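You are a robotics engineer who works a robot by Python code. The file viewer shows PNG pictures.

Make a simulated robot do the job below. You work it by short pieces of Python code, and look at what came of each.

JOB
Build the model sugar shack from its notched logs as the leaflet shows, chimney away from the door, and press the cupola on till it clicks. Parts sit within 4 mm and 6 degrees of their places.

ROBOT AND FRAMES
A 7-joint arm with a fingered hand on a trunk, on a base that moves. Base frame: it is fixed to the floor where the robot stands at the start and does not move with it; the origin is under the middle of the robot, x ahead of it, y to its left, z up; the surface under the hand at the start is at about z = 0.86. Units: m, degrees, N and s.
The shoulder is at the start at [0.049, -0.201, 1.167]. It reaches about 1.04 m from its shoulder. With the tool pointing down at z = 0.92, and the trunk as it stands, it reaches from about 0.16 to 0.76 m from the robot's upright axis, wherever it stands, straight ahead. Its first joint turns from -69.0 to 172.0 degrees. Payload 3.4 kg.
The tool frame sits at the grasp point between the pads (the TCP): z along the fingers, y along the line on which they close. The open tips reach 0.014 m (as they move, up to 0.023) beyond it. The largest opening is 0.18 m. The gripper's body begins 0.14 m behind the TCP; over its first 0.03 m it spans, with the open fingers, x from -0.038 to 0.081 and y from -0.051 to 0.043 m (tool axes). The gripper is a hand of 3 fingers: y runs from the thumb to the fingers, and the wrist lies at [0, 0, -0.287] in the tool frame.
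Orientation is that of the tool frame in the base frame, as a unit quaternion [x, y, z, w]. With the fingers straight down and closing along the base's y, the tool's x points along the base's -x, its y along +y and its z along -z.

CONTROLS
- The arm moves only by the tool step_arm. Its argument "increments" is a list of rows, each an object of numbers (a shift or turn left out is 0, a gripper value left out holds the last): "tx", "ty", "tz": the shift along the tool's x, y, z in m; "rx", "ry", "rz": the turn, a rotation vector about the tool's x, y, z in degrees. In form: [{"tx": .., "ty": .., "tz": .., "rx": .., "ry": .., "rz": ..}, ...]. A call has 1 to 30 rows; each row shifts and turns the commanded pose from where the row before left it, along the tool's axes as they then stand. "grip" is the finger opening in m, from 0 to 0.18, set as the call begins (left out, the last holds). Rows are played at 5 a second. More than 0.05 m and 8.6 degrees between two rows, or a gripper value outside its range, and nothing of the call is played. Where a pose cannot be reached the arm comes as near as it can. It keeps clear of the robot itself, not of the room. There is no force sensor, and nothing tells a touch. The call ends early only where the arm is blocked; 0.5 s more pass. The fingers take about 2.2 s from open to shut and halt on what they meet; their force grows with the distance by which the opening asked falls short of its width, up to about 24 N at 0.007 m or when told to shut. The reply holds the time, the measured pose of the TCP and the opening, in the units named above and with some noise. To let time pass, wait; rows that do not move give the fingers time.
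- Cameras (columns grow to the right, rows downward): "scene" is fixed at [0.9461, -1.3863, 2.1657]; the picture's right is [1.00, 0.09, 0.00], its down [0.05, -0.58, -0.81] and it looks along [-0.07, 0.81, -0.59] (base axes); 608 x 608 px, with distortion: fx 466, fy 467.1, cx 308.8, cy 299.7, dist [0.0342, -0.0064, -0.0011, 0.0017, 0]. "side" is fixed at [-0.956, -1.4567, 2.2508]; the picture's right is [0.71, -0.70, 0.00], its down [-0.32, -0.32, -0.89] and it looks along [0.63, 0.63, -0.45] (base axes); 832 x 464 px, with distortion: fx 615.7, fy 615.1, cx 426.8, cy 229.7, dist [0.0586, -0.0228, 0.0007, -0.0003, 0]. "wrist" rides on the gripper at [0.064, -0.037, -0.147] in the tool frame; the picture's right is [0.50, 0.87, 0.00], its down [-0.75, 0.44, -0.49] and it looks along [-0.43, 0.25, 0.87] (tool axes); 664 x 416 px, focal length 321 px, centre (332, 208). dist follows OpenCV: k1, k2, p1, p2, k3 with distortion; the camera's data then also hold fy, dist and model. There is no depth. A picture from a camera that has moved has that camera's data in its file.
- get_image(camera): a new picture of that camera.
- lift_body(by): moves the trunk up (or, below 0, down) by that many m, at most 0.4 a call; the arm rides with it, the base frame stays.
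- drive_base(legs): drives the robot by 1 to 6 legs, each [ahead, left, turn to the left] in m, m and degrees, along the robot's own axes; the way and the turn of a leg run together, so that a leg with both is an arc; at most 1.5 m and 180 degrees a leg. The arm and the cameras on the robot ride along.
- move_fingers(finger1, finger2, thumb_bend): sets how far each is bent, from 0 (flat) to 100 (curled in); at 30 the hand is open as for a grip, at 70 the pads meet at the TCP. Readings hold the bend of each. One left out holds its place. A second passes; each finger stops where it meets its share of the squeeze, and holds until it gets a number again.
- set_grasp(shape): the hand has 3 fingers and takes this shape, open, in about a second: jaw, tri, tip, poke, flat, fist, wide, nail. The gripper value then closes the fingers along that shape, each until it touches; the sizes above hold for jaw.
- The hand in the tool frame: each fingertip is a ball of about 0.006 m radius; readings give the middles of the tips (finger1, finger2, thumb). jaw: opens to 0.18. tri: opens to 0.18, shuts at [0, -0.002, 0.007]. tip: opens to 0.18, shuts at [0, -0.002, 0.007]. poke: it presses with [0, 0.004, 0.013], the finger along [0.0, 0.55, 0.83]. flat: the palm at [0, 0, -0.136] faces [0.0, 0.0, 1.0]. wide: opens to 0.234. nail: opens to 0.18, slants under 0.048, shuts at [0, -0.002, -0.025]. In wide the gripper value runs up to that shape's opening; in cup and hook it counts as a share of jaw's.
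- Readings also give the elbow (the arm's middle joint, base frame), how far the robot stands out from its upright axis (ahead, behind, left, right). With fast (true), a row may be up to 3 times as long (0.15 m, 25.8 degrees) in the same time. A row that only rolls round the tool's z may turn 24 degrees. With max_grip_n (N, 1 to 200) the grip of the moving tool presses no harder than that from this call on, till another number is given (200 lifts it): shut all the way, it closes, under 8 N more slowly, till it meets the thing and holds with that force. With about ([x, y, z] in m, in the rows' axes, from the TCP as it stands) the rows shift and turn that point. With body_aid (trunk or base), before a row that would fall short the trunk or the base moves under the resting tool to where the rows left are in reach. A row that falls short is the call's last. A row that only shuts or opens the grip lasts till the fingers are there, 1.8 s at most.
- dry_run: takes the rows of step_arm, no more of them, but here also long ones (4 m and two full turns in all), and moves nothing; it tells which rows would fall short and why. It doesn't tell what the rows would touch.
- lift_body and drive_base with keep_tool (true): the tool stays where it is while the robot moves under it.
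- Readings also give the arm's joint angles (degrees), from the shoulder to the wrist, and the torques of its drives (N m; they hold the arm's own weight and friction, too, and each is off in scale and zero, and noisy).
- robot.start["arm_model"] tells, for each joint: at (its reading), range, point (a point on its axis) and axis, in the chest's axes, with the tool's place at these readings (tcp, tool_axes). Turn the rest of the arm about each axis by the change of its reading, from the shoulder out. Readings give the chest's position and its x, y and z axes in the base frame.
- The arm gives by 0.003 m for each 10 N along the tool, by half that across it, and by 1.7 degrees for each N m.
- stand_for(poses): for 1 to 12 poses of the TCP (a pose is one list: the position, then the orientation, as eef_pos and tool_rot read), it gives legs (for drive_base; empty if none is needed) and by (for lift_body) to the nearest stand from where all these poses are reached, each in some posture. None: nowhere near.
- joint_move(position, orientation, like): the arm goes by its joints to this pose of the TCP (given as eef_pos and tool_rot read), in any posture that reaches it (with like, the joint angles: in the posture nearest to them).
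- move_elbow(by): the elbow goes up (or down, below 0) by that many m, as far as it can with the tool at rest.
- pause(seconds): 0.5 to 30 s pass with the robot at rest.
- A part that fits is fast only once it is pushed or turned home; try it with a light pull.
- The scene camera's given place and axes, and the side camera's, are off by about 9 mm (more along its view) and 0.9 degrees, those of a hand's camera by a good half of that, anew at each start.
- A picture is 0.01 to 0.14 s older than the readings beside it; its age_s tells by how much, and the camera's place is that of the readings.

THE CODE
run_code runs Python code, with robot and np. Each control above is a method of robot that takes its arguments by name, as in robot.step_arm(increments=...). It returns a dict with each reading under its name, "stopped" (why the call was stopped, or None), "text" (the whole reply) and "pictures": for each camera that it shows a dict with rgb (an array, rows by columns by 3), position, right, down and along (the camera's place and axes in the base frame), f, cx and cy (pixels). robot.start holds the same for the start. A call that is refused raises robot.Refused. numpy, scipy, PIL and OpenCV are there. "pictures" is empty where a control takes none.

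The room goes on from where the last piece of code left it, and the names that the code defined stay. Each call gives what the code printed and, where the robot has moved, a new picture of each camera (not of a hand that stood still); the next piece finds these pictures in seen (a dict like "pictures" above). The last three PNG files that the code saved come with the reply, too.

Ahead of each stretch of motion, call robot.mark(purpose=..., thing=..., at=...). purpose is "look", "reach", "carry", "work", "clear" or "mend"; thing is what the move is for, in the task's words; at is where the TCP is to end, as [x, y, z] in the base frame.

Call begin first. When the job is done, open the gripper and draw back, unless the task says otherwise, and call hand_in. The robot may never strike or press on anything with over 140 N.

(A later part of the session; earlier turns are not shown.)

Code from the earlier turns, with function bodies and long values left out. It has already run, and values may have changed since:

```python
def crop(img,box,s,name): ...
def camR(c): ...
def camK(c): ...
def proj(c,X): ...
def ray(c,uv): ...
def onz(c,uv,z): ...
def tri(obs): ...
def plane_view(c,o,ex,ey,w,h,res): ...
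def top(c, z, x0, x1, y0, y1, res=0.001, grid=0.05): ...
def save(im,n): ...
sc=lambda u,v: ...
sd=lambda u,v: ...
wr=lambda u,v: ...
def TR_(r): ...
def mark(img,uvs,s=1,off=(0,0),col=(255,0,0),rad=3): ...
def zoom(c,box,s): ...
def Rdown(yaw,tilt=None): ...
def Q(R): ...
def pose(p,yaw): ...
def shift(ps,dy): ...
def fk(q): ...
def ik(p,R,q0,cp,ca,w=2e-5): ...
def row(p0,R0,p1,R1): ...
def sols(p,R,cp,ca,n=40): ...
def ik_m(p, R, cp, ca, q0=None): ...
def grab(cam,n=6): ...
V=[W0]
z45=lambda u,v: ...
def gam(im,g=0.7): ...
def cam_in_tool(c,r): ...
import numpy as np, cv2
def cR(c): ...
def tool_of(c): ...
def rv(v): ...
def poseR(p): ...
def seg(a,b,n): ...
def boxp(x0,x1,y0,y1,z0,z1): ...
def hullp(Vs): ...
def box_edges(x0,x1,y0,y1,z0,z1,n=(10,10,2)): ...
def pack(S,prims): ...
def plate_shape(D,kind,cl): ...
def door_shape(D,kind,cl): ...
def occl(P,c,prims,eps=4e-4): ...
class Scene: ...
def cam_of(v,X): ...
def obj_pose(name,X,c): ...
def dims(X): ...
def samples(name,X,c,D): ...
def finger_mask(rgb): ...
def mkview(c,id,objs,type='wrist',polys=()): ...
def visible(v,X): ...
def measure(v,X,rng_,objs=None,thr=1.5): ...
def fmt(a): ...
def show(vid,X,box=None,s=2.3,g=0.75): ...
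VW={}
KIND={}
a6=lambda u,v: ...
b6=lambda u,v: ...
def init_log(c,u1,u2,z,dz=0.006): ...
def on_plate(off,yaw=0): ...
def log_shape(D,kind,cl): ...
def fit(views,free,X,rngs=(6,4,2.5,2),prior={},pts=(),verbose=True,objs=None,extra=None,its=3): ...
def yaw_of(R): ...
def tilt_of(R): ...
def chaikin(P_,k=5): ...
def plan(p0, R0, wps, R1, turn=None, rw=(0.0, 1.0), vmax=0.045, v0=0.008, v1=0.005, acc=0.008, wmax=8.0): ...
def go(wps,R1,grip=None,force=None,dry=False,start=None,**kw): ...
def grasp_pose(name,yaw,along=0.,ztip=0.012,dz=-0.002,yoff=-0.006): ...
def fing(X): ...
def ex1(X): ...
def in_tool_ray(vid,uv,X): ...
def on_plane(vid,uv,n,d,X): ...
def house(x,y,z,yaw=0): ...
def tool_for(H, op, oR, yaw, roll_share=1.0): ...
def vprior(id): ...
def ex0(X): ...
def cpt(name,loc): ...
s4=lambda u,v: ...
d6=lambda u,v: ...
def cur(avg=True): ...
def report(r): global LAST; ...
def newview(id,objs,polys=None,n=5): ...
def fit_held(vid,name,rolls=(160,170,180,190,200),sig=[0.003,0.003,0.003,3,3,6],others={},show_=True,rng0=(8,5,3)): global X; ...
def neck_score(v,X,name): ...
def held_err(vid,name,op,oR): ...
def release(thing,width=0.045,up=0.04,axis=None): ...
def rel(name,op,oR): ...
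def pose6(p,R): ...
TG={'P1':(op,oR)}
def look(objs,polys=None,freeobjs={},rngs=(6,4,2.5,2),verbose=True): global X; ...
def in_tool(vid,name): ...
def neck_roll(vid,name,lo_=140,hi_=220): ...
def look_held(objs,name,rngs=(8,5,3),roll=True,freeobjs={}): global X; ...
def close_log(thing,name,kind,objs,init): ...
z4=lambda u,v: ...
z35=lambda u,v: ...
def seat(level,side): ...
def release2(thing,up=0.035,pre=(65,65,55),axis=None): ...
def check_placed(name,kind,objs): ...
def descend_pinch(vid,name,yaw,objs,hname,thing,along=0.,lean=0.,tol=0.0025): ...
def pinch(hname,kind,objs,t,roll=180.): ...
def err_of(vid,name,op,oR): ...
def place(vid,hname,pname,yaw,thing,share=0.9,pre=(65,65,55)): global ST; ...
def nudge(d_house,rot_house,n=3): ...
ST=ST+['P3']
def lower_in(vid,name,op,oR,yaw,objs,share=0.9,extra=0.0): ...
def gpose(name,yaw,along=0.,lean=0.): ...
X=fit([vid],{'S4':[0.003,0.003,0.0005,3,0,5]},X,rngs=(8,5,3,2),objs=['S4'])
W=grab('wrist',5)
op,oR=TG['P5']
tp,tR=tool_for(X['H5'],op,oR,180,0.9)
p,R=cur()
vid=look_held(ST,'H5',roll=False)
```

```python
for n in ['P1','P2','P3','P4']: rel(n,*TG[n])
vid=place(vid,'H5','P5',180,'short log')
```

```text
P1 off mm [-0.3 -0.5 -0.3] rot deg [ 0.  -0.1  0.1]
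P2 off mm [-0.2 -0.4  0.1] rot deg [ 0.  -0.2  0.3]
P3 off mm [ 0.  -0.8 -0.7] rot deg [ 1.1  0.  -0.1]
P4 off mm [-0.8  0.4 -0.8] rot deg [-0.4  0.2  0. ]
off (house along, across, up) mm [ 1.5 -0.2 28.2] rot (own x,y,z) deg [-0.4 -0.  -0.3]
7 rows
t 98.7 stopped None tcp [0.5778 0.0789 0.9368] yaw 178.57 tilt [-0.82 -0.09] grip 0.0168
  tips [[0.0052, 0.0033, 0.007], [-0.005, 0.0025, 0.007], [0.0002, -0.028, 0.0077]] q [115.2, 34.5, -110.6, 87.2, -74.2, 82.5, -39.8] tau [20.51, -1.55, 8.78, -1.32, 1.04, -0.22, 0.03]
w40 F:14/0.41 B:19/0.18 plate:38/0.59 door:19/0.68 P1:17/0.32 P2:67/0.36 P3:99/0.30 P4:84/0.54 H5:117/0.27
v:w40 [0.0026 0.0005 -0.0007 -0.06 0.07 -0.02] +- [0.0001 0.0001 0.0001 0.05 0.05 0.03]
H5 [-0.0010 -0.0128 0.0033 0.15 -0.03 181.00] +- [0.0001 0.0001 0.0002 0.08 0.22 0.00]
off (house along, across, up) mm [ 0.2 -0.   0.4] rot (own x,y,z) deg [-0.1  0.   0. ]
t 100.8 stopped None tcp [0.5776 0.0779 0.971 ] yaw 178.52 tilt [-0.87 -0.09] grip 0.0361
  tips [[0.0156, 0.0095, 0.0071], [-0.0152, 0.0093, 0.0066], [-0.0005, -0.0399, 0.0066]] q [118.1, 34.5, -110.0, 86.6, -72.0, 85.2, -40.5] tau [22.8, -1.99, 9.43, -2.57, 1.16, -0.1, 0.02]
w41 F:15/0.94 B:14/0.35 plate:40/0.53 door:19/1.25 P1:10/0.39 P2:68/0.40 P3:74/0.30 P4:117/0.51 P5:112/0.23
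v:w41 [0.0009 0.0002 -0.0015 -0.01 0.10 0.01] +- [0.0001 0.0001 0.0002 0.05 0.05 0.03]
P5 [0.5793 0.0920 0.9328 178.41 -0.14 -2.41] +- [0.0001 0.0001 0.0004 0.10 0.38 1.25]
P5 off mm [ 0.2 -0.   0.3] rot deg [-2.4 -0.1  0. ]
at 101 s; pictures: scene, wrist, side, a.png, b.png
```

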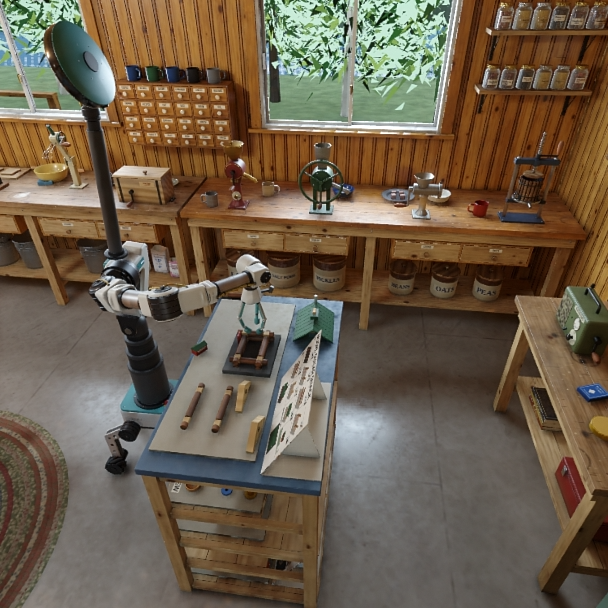

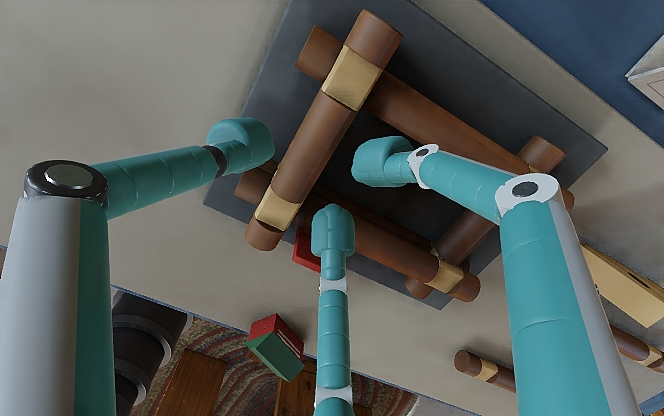

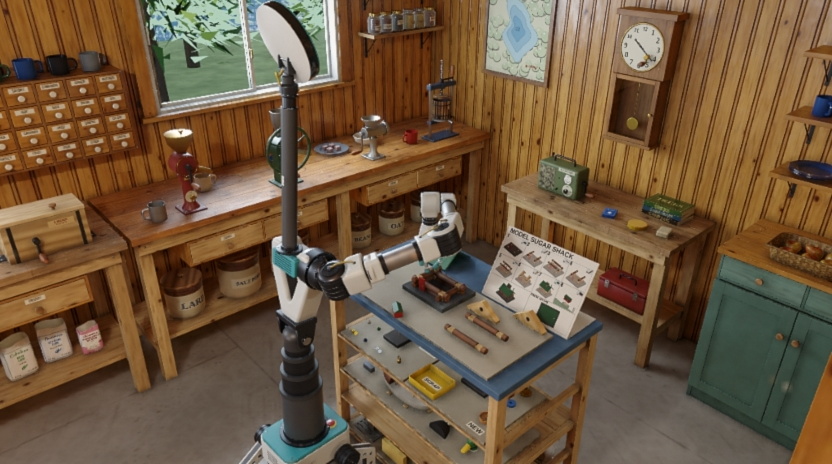

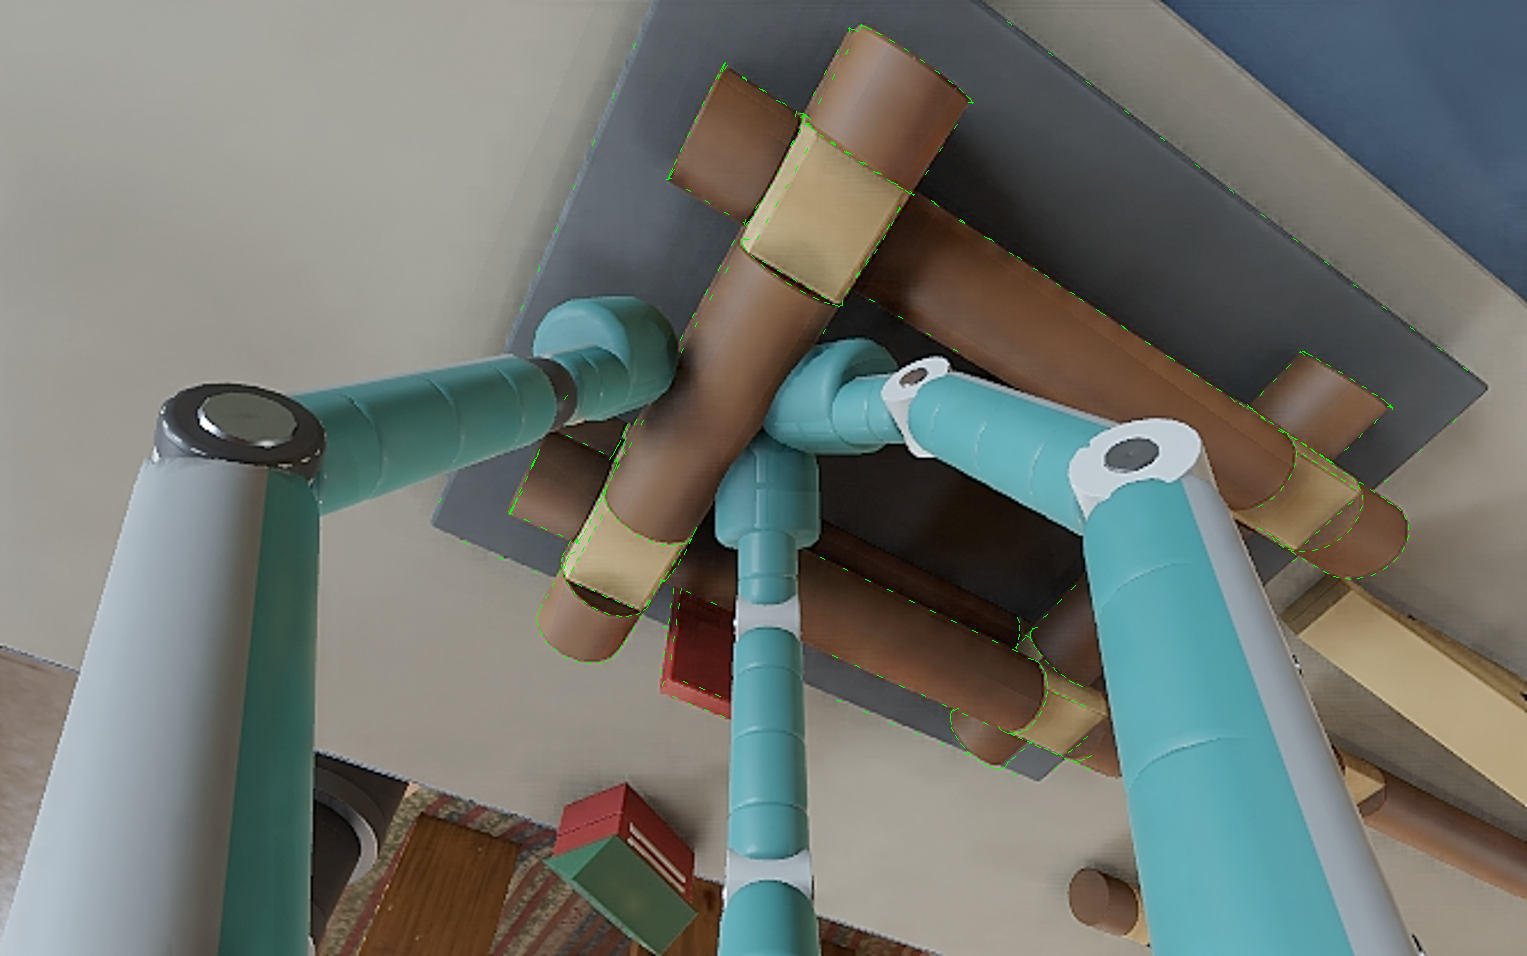

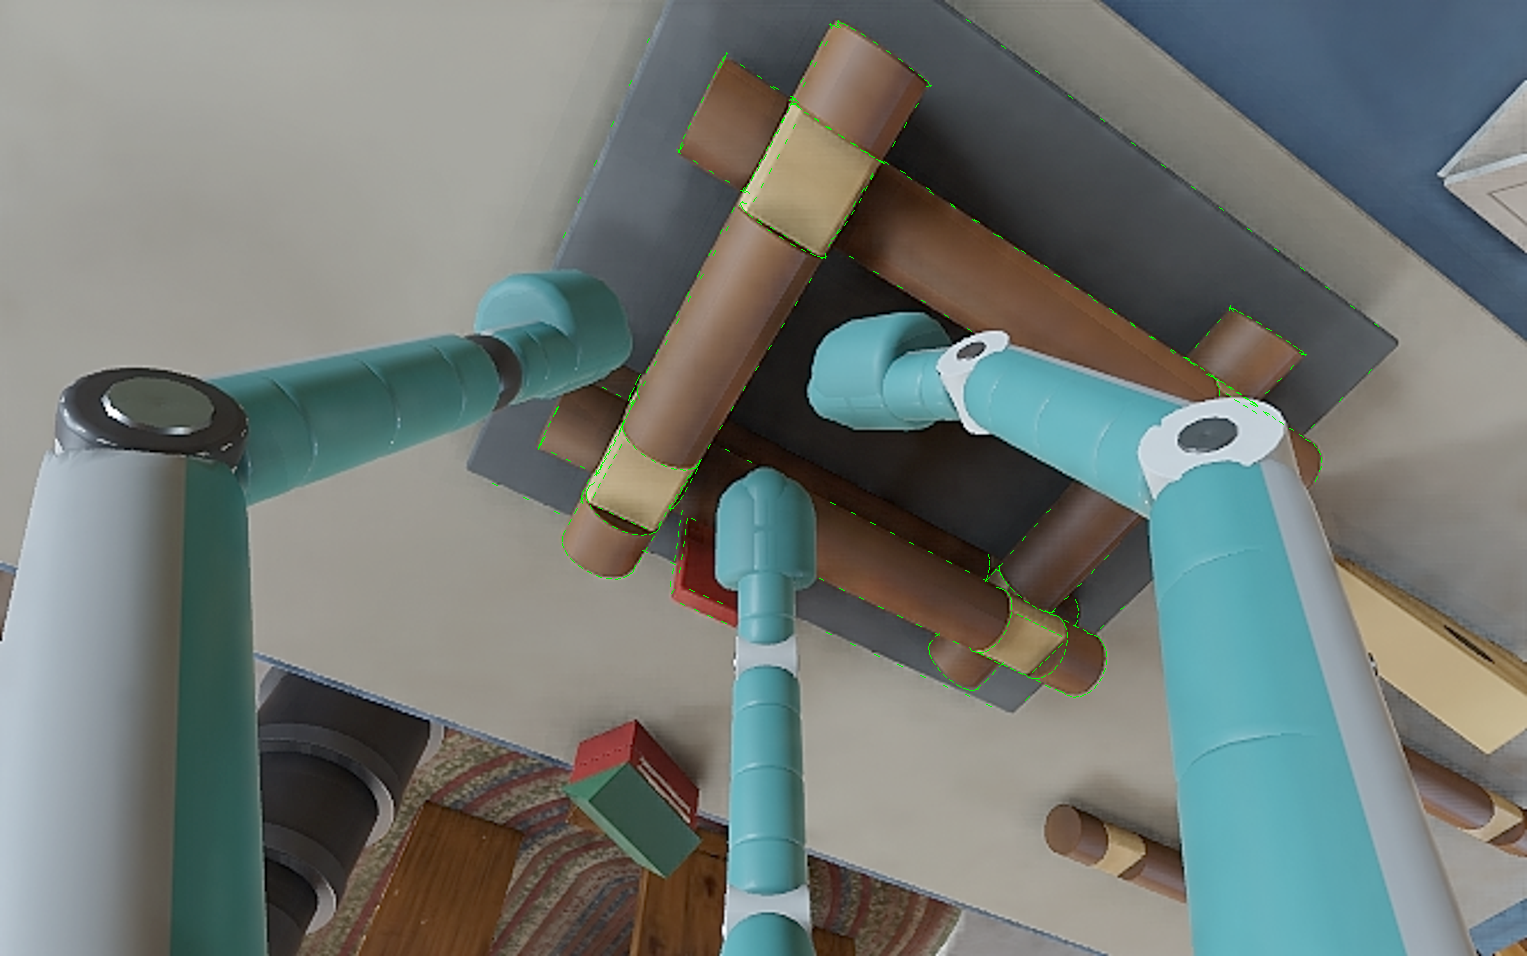

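```python
print([k for k in X if not k.startswith('v:')]); print(X['S4'],KIND['S4'])
gp,gR=gpose('S4',181,0,8); p,R=cur(); ax=-gR[:,2]; print(gp,ax)
go([p+[0,0,0.02],[p[0]-0.03,p[1]+0.06,1.005],[gp[0]+0.015,gp[1]-0.05,0.985],gp+ax*0.06,gp+ax*0.033],gR,rw=(0.1,0.9),v0=0.012,v1=0.006,acc=0.005,dry=True)
for v in ['w36','w37','w38']:
    print(v,VW[v]['objs'])
```

```text
['he', 'ci', 'cam:scene', 'cam:side', 'd:R', 'd:nw', 'd:w', 'd:h', 'd:sL', 'd:sS', 'd:ov', 'd:pl', 'd:pw', 'd:pt', 'd:dl', 'd:dw', 'd:dh', 'S1', 'S2', 'S3', 'S4', 'L1', 'L2', 'L3', 'L4', 'F', 'B', 'plate', 'd:sz', 'doff', 'S1old', 'H1', 'S1b', 'P1', 'H2', 'P2', 'H3', 'P3', 'H4', 'P4', 'H5', 'P5']
[ 0.40488166  0.43345005  0.87670447  1.07883556  0.         34.25463544] short
[0.40513773 0.41985207 0.8786304 ] [ 0.00262037 -0.13914843  0.99026807]
16 rows; DRY: every row is in reach
fingertips at the last pose, as now bent (base frame): [[0.421, 0.409, 0.902], [0.39, 0.408, 0.902], [0.405, 0.457, 0.909]]
w36 ['F', 'B', 'plate', 'door', 'P1', 'P2', 'P3', 'P4', 'S3', 'S4']
w37 ['plate', 'S4', 'S3']
w38 ['plate', 'S4', 'H5']
at 101 s; pictures: scene, wrist, side
```

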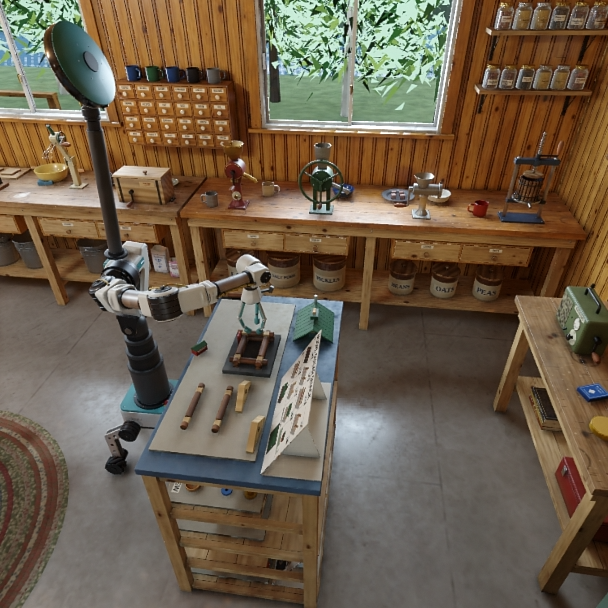

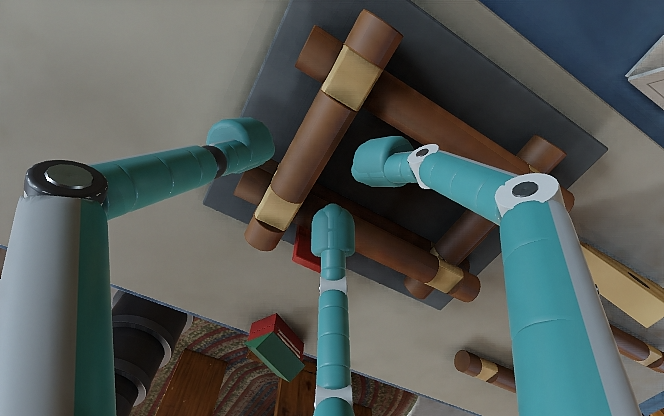

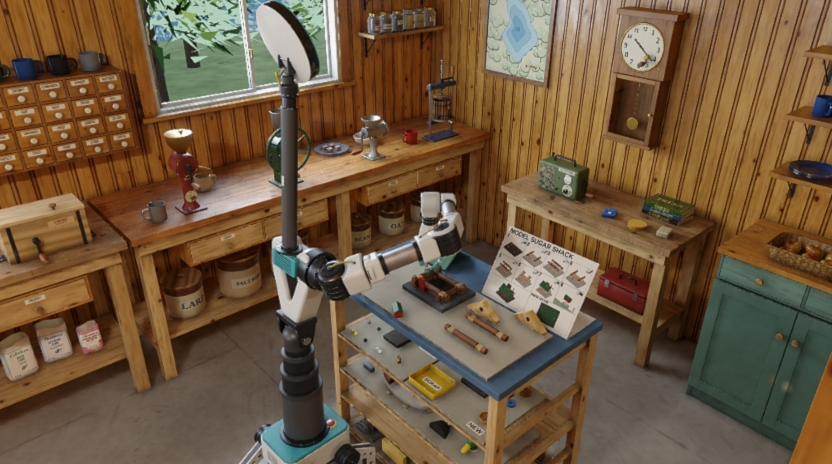

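```python
robot.mark(purpose='reach',thing='short log',at=gp.tolist())
r=go([p+[0,0,0.02],[p[0]-0.03,p[1]+0.06,1.005],[gp[0]+0.015,gp[1]-0.05,0.985],gp+ax*0.06,gp+ax*0.033],gR,rw=(0.1,0.9),v0=0.012,v1=0.006,acc=0.005)
vid=look(['S4'],freeobjs={'S4':[0.004,0.004,0.0005,3,0,5]},rngs=(12,8,5,3,2)); in_tool(vid,'S4'); save(show(vid,X),'a.png'); save(gam(zoom(V[-1],(200,0,470,340),4)),'b.png')
```

```text
16 rows
t 104.5 stopped None tcp [0.4047 0.4177 0.9096] yaw -178.98 tilt [7.75 0.13] grip 0.0361
  tips [[0.0156, 0.0095, 0.0071], [-0.0152, 0.0093, 0.0066], [-0.0005, -0.0399, 0.0066]] q [113.8, -1.4, -105.5, 90.2, -70.7, 67.1, -4.6] tau [20.51, 2.47, 9.55, -2.32, 0.98, -0.3, 0.11]
w42 S4:157/0.20
v:w42 [0.0002 -0.0001 -0.0000 0.00 -0.00 0.00] +- [0.0010 0.0010 0.0005 0.06 0.06 0.06]
S4 [0.4065 0.4320 0.8767 1.08 0.00 32.63] +- [0.0010 0.0010 0.0004 0.08 0.00 0.63]
S4 in tool [ 0.0021 -0.0097  0.0345] yaw -0.1
at 105 s; pictures: scene, wrist, side, a.png, b.png
```

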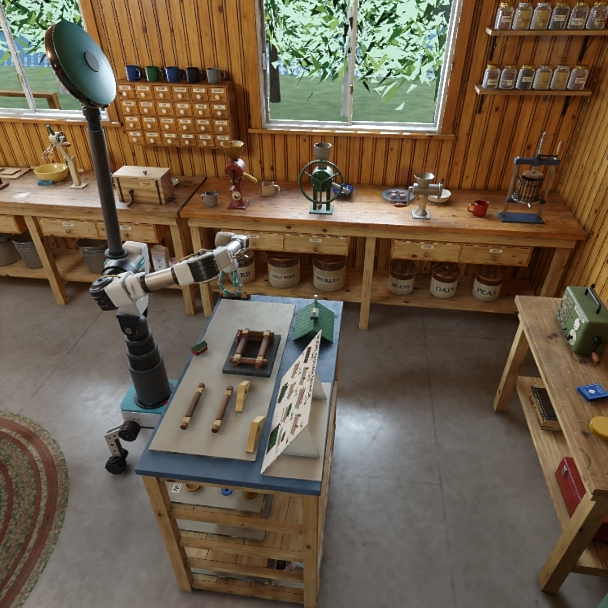

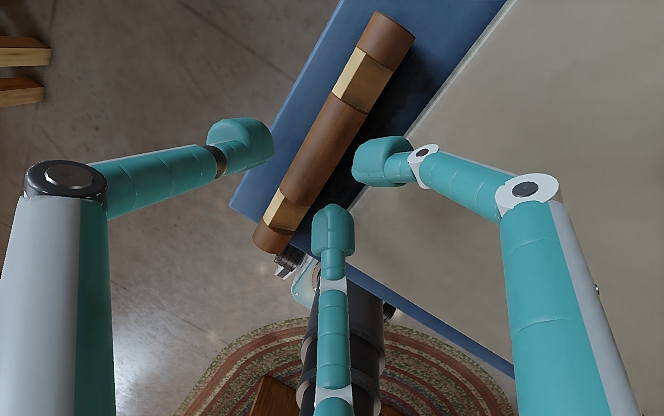

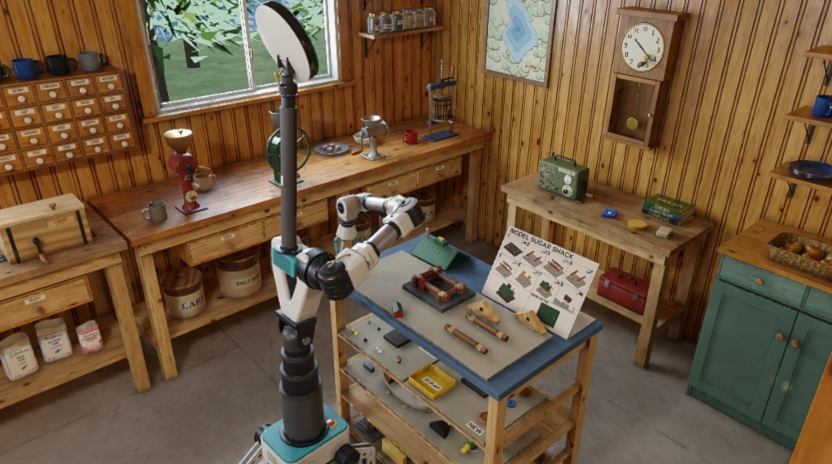

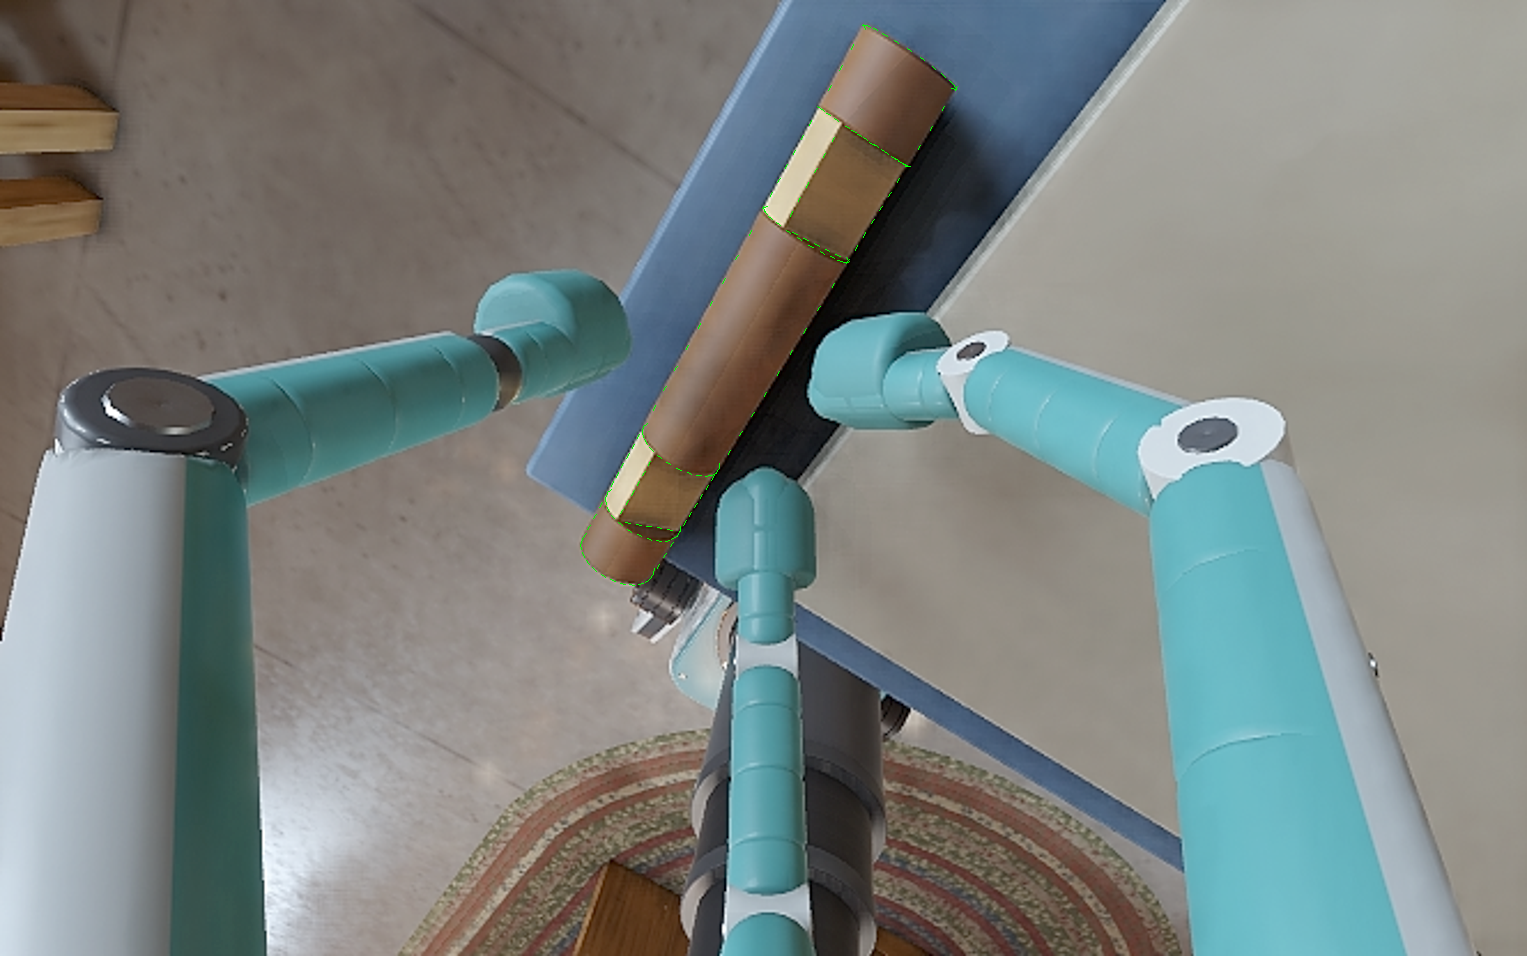

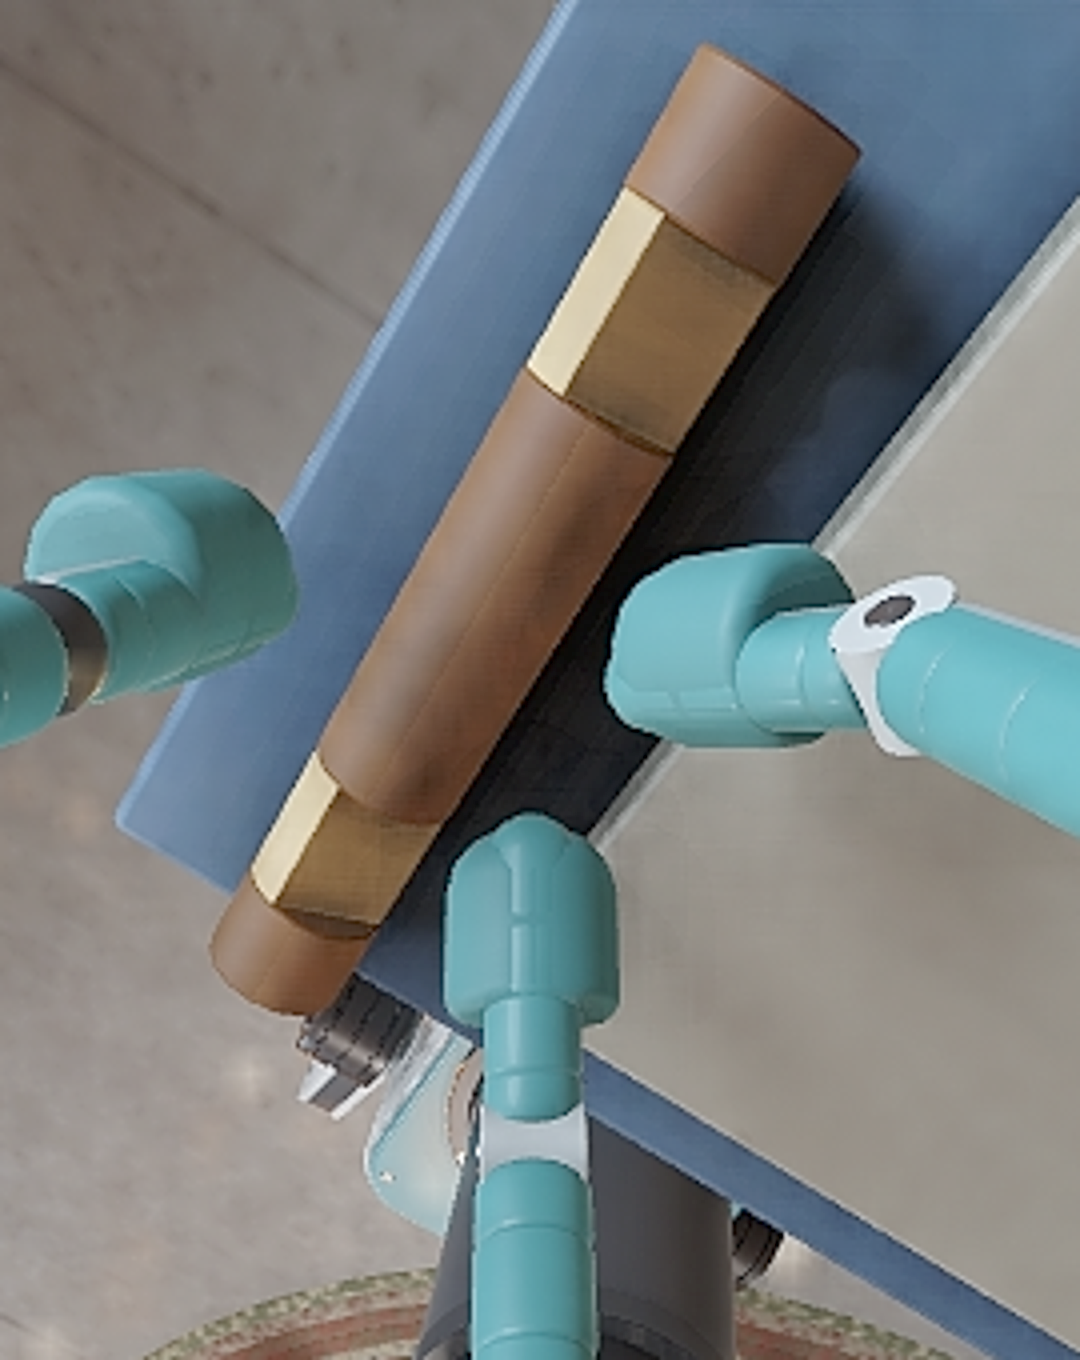

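```python
cp,cRr=cam_of(VW[vid],X)['tool']; gp,gR=gpose('S4',181,0,8); gp=X['S4'][:3]-gR@[0,-0.0103,0.0048]; ax=-gR[:,2]; h=(cp-gp)@ax
print('finger tip z',(gp+gR@[0.0155,0.0095,0.007])[2])
robot.mark(purpose='reach',thing='short log',at=gp.tolist())
r=go([gp+ax*h*0.7,gp+ax*h*0.3,gp],gR,start=(cp,cRr),rw=(0,0.4),vmax=0.01,v0=0.005,v1=0.003,acc=0.002)
vid=look(['S4'],freeobjs={'S4':[0.003,0.003,0.0005,3,0,3]}); t=in_tool(vid,'S4'); save(show(vid,X),'a.png')
```

```text
finger tip z 0.871782169642496
5 rows
t 105.9 stopped None tcp [0.4054 0.421  0.8821] yaw -178.91 tilt [8.3 0.4] grip 0.0361
  tips [[0.0156, 0.0095, 0.0071], [-0.0152, 0.0093, 0.0066], [-0.0005, -0.0399, 0.0066]] q [111.3, -1.9, -107.1, 89.8, -72.8, 64.8, -4.4] tau [20.9, 2.66, 9.41, -2.09, 1.02, -0.34, 0.13]
w43 S4:154/0.21
v:w43 [0.0005 -0.0000 -0.0011 0.00 -0.00 -0.00] +- [0.0009 0.0009 0.0005 0.06 0.06 0.06]
S4 [0.4054 0.4324 0.8768 1.11 0.00 30.21] +- [0.0009 0.0009 0.0004 0.08 0.00 0.59]
S4 in tool [ 0.0001 -0.0107  0.0064] yaw -0.1
at 106 s; pictures: scene, wrist, side, a.png
```

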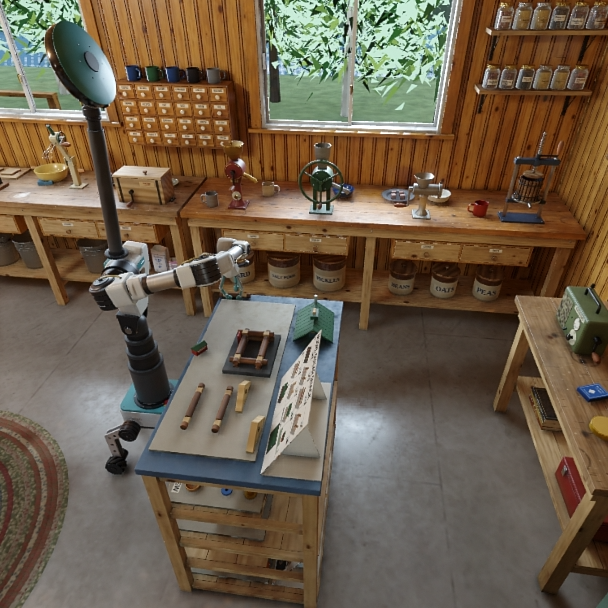

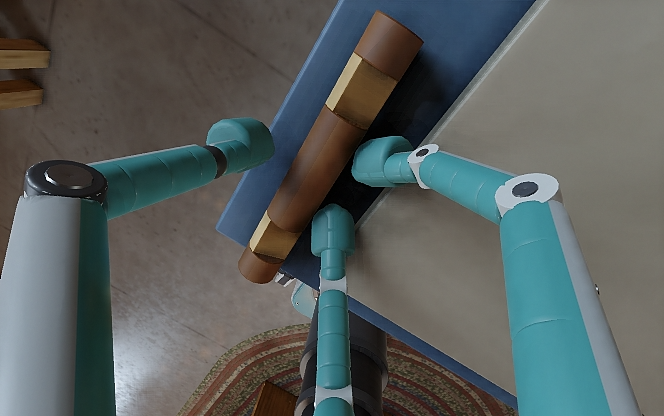

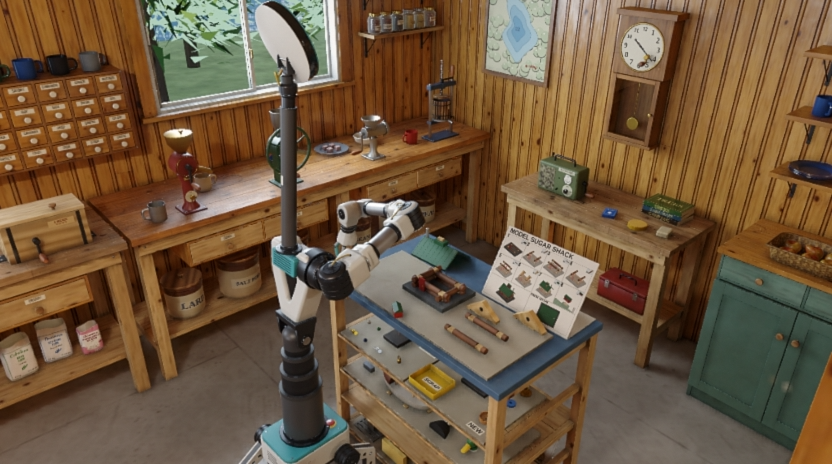

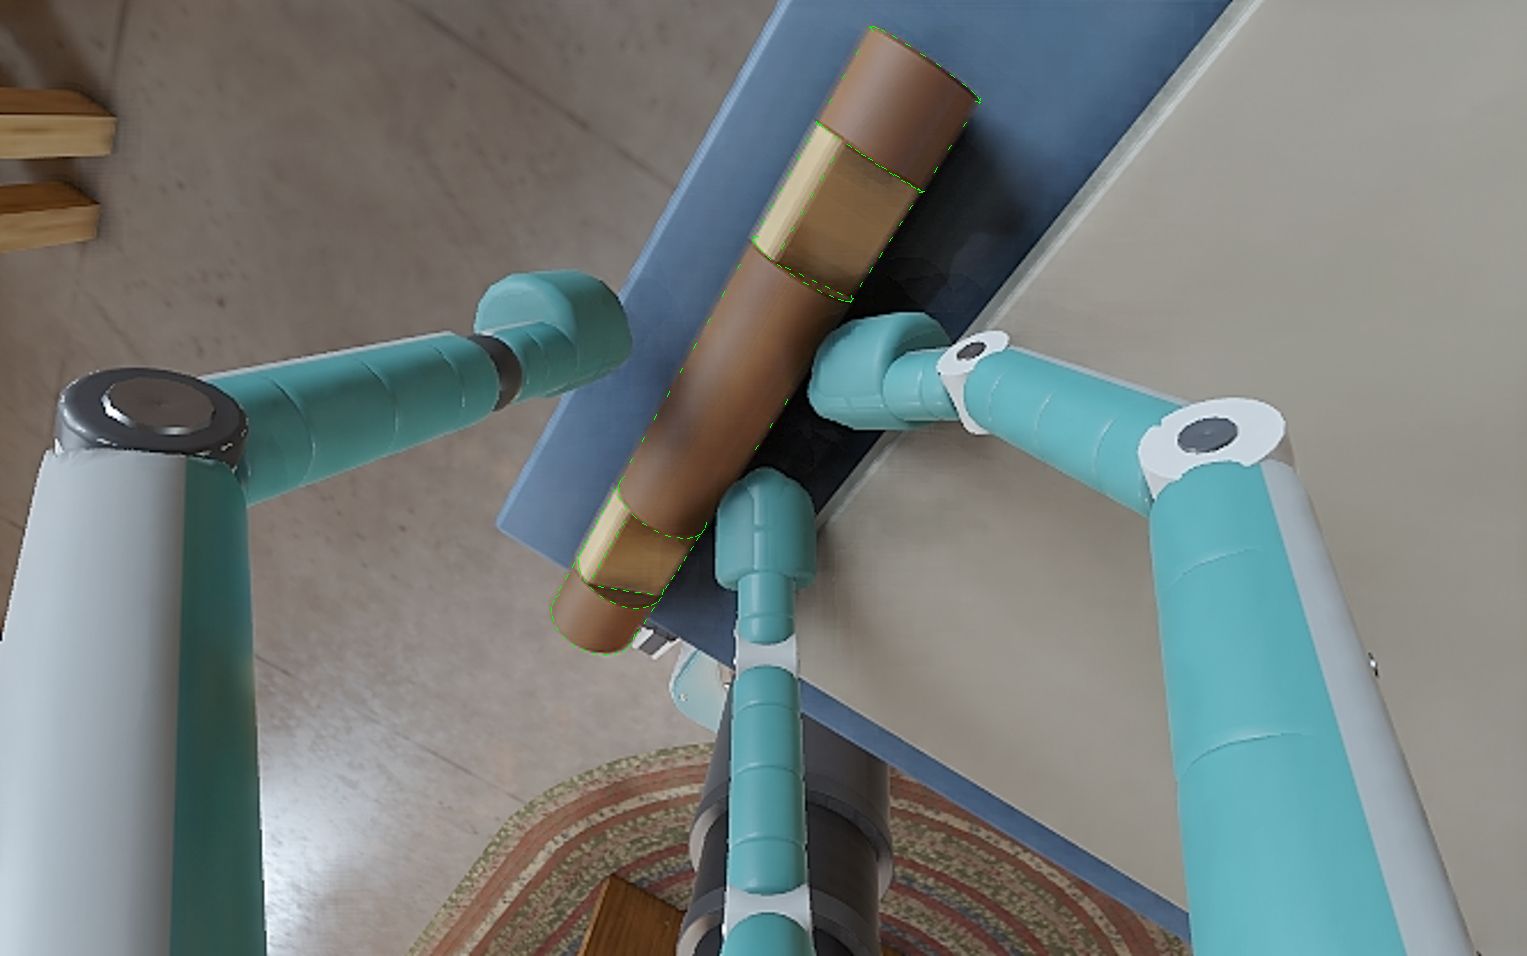

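```python
ims=[grab('wrist',1) for i in range(3)]
save(np.hstack([gam(zoom(c,(220,0,450,300),2.2)) for c in ims]),'a.png')
vid=look(['S4'],freeobjs={'S4':[0.003,0.003,0.0005,3,0,10]}); t=in_tool(vid,'S4'); save(show(vid,X),'b.png')
```

```text
w44 S4:151/0.16
v:w44 [0.0004 -0.0002 -0.0012 -0.00 -0.01 -0.00] +- [0.0009 0.0009 0.0005 0.06 0.06 0.06]
S4 [0.4052 0.4345 0.8770 1.15 0.00 20.67] +- [0.0009 0.0009 0.0004 0.08 0.00 0.66]
S4 in tool [ 0.0001 -0.0129  0.0065] yaw -0.1
at 106 s; pictures: a.png, b.png
```

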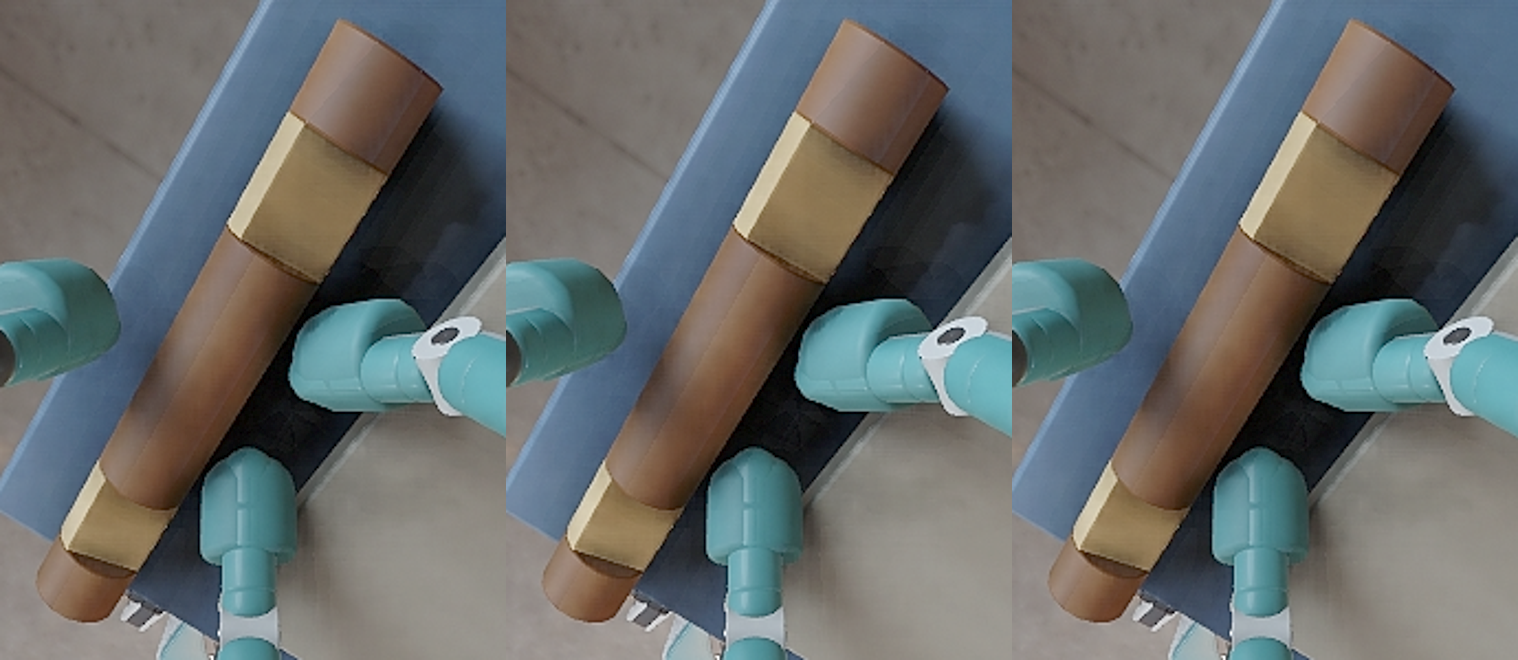

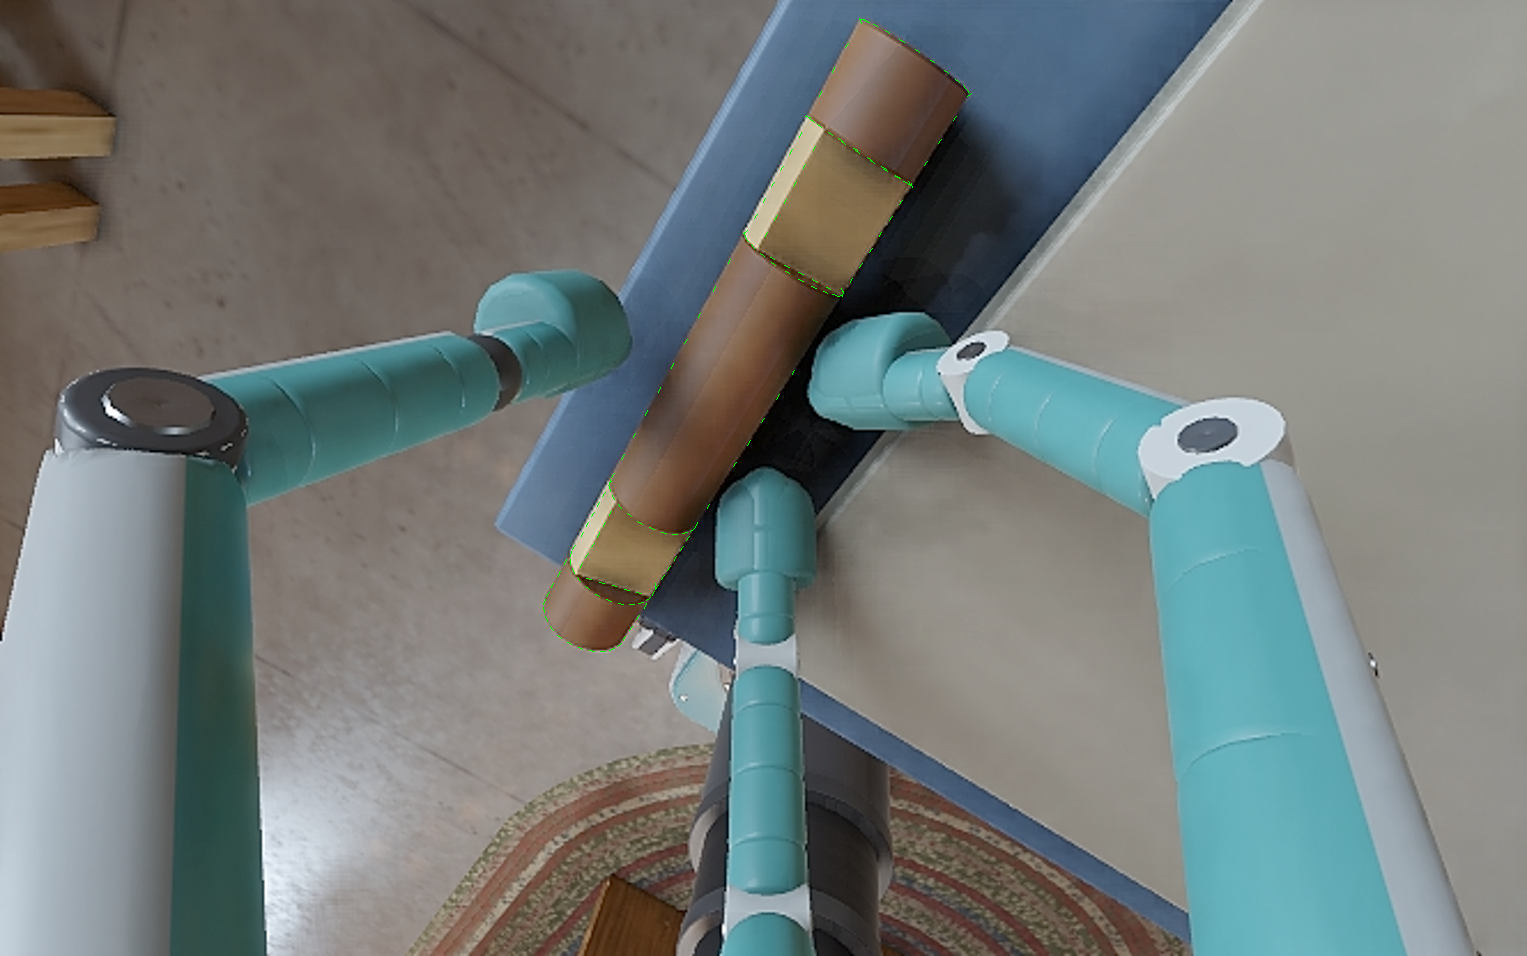

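```python
cp,cRr=cam_of(VW[vid],X)['tool']; gp,gR=gpose('S4',181,0,6); gp=X['S4'][:3]-gR@[0,-0.0117,0.0046]
print('finger tip z',(gp+gR@[0.0155,0.0095,0.007])[2],gp-cp)
rw_=row(cp,cRr,gp,gR); r=robot.step_arm(increments=[{k:v/2 for k,v in rw_.items()}]*2); report(r)
r=robot.move_fingers(finger1=71,finger2=71,thumb_bend=64); report(r); print(r['bend'])
KIND['H6']='short'; X['H6']=np.array([0,-0.0132,0.0046,0,0,190.])
vid=look_held([],'H6'); save(show(vid,X),'a.png'); save(gam(zoom(V[-1],(200,0,470,340),4)),'b.png')
```

```text
finger tip z 0.8723807352436445 [ 6.07701191e-05  1.56646381e-03 -1.21123887e-03]
t 106.9 stopped None tcp [0.4073 0.4214 0.8799] yaw -178.89 tilt [5.86 0.22] grip 0.0361
  tips [[0.0156, 0.0095, 0.0071], [-0.0152, 0.0093, 0.0066], [-0.0005, -0.0399, 0.0066]] q [111.6, -4.0, -107.4, 87.6, -72.0, 66.9, -4.8] tau [21.63, 2.67, 9.37, -2.44, 1.14, -0.12, 0.01]
t 108.3 stopped None tcp [0.4069 0.4231 0.8808] yaw -178.89 tilt [6.04 0.24] grip 0.0165
  tips [[0.0049, 0.0024, 0.0073], [-0.005, 0.0026, 0.0068], [-0.0002, -0.0284, 0.008]] q [111.6, -3.9, -107.4, 87.7, -72.0, 66.9, -4.8] tau [20.23, 2.79, 8.77, -1.8, 0.88, -0.04, 0.05]
[70.0, 70.0, 61.0]
roll peaks [(26.4, 190.0), (14.4, 173.0), (2.1, 179.0), (1.0, 209.0)] smooth 190.0
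w45 H6:145/0.24
v:w45 [-0.0006 -0.0006 0.0003 -0.00 -0.00 0.00] +- [0.0010 0.0010 0.0010 0.06 0.06 0.06]
H6 [-0.0003 -0.0127 0.0051 -0.06 0.37 190.00] +- [0.0001 0.0001 0.0002 0.06 0.23 0.00]
at 108 s; pictures: scene, wrist, side, a.png, b.png
```

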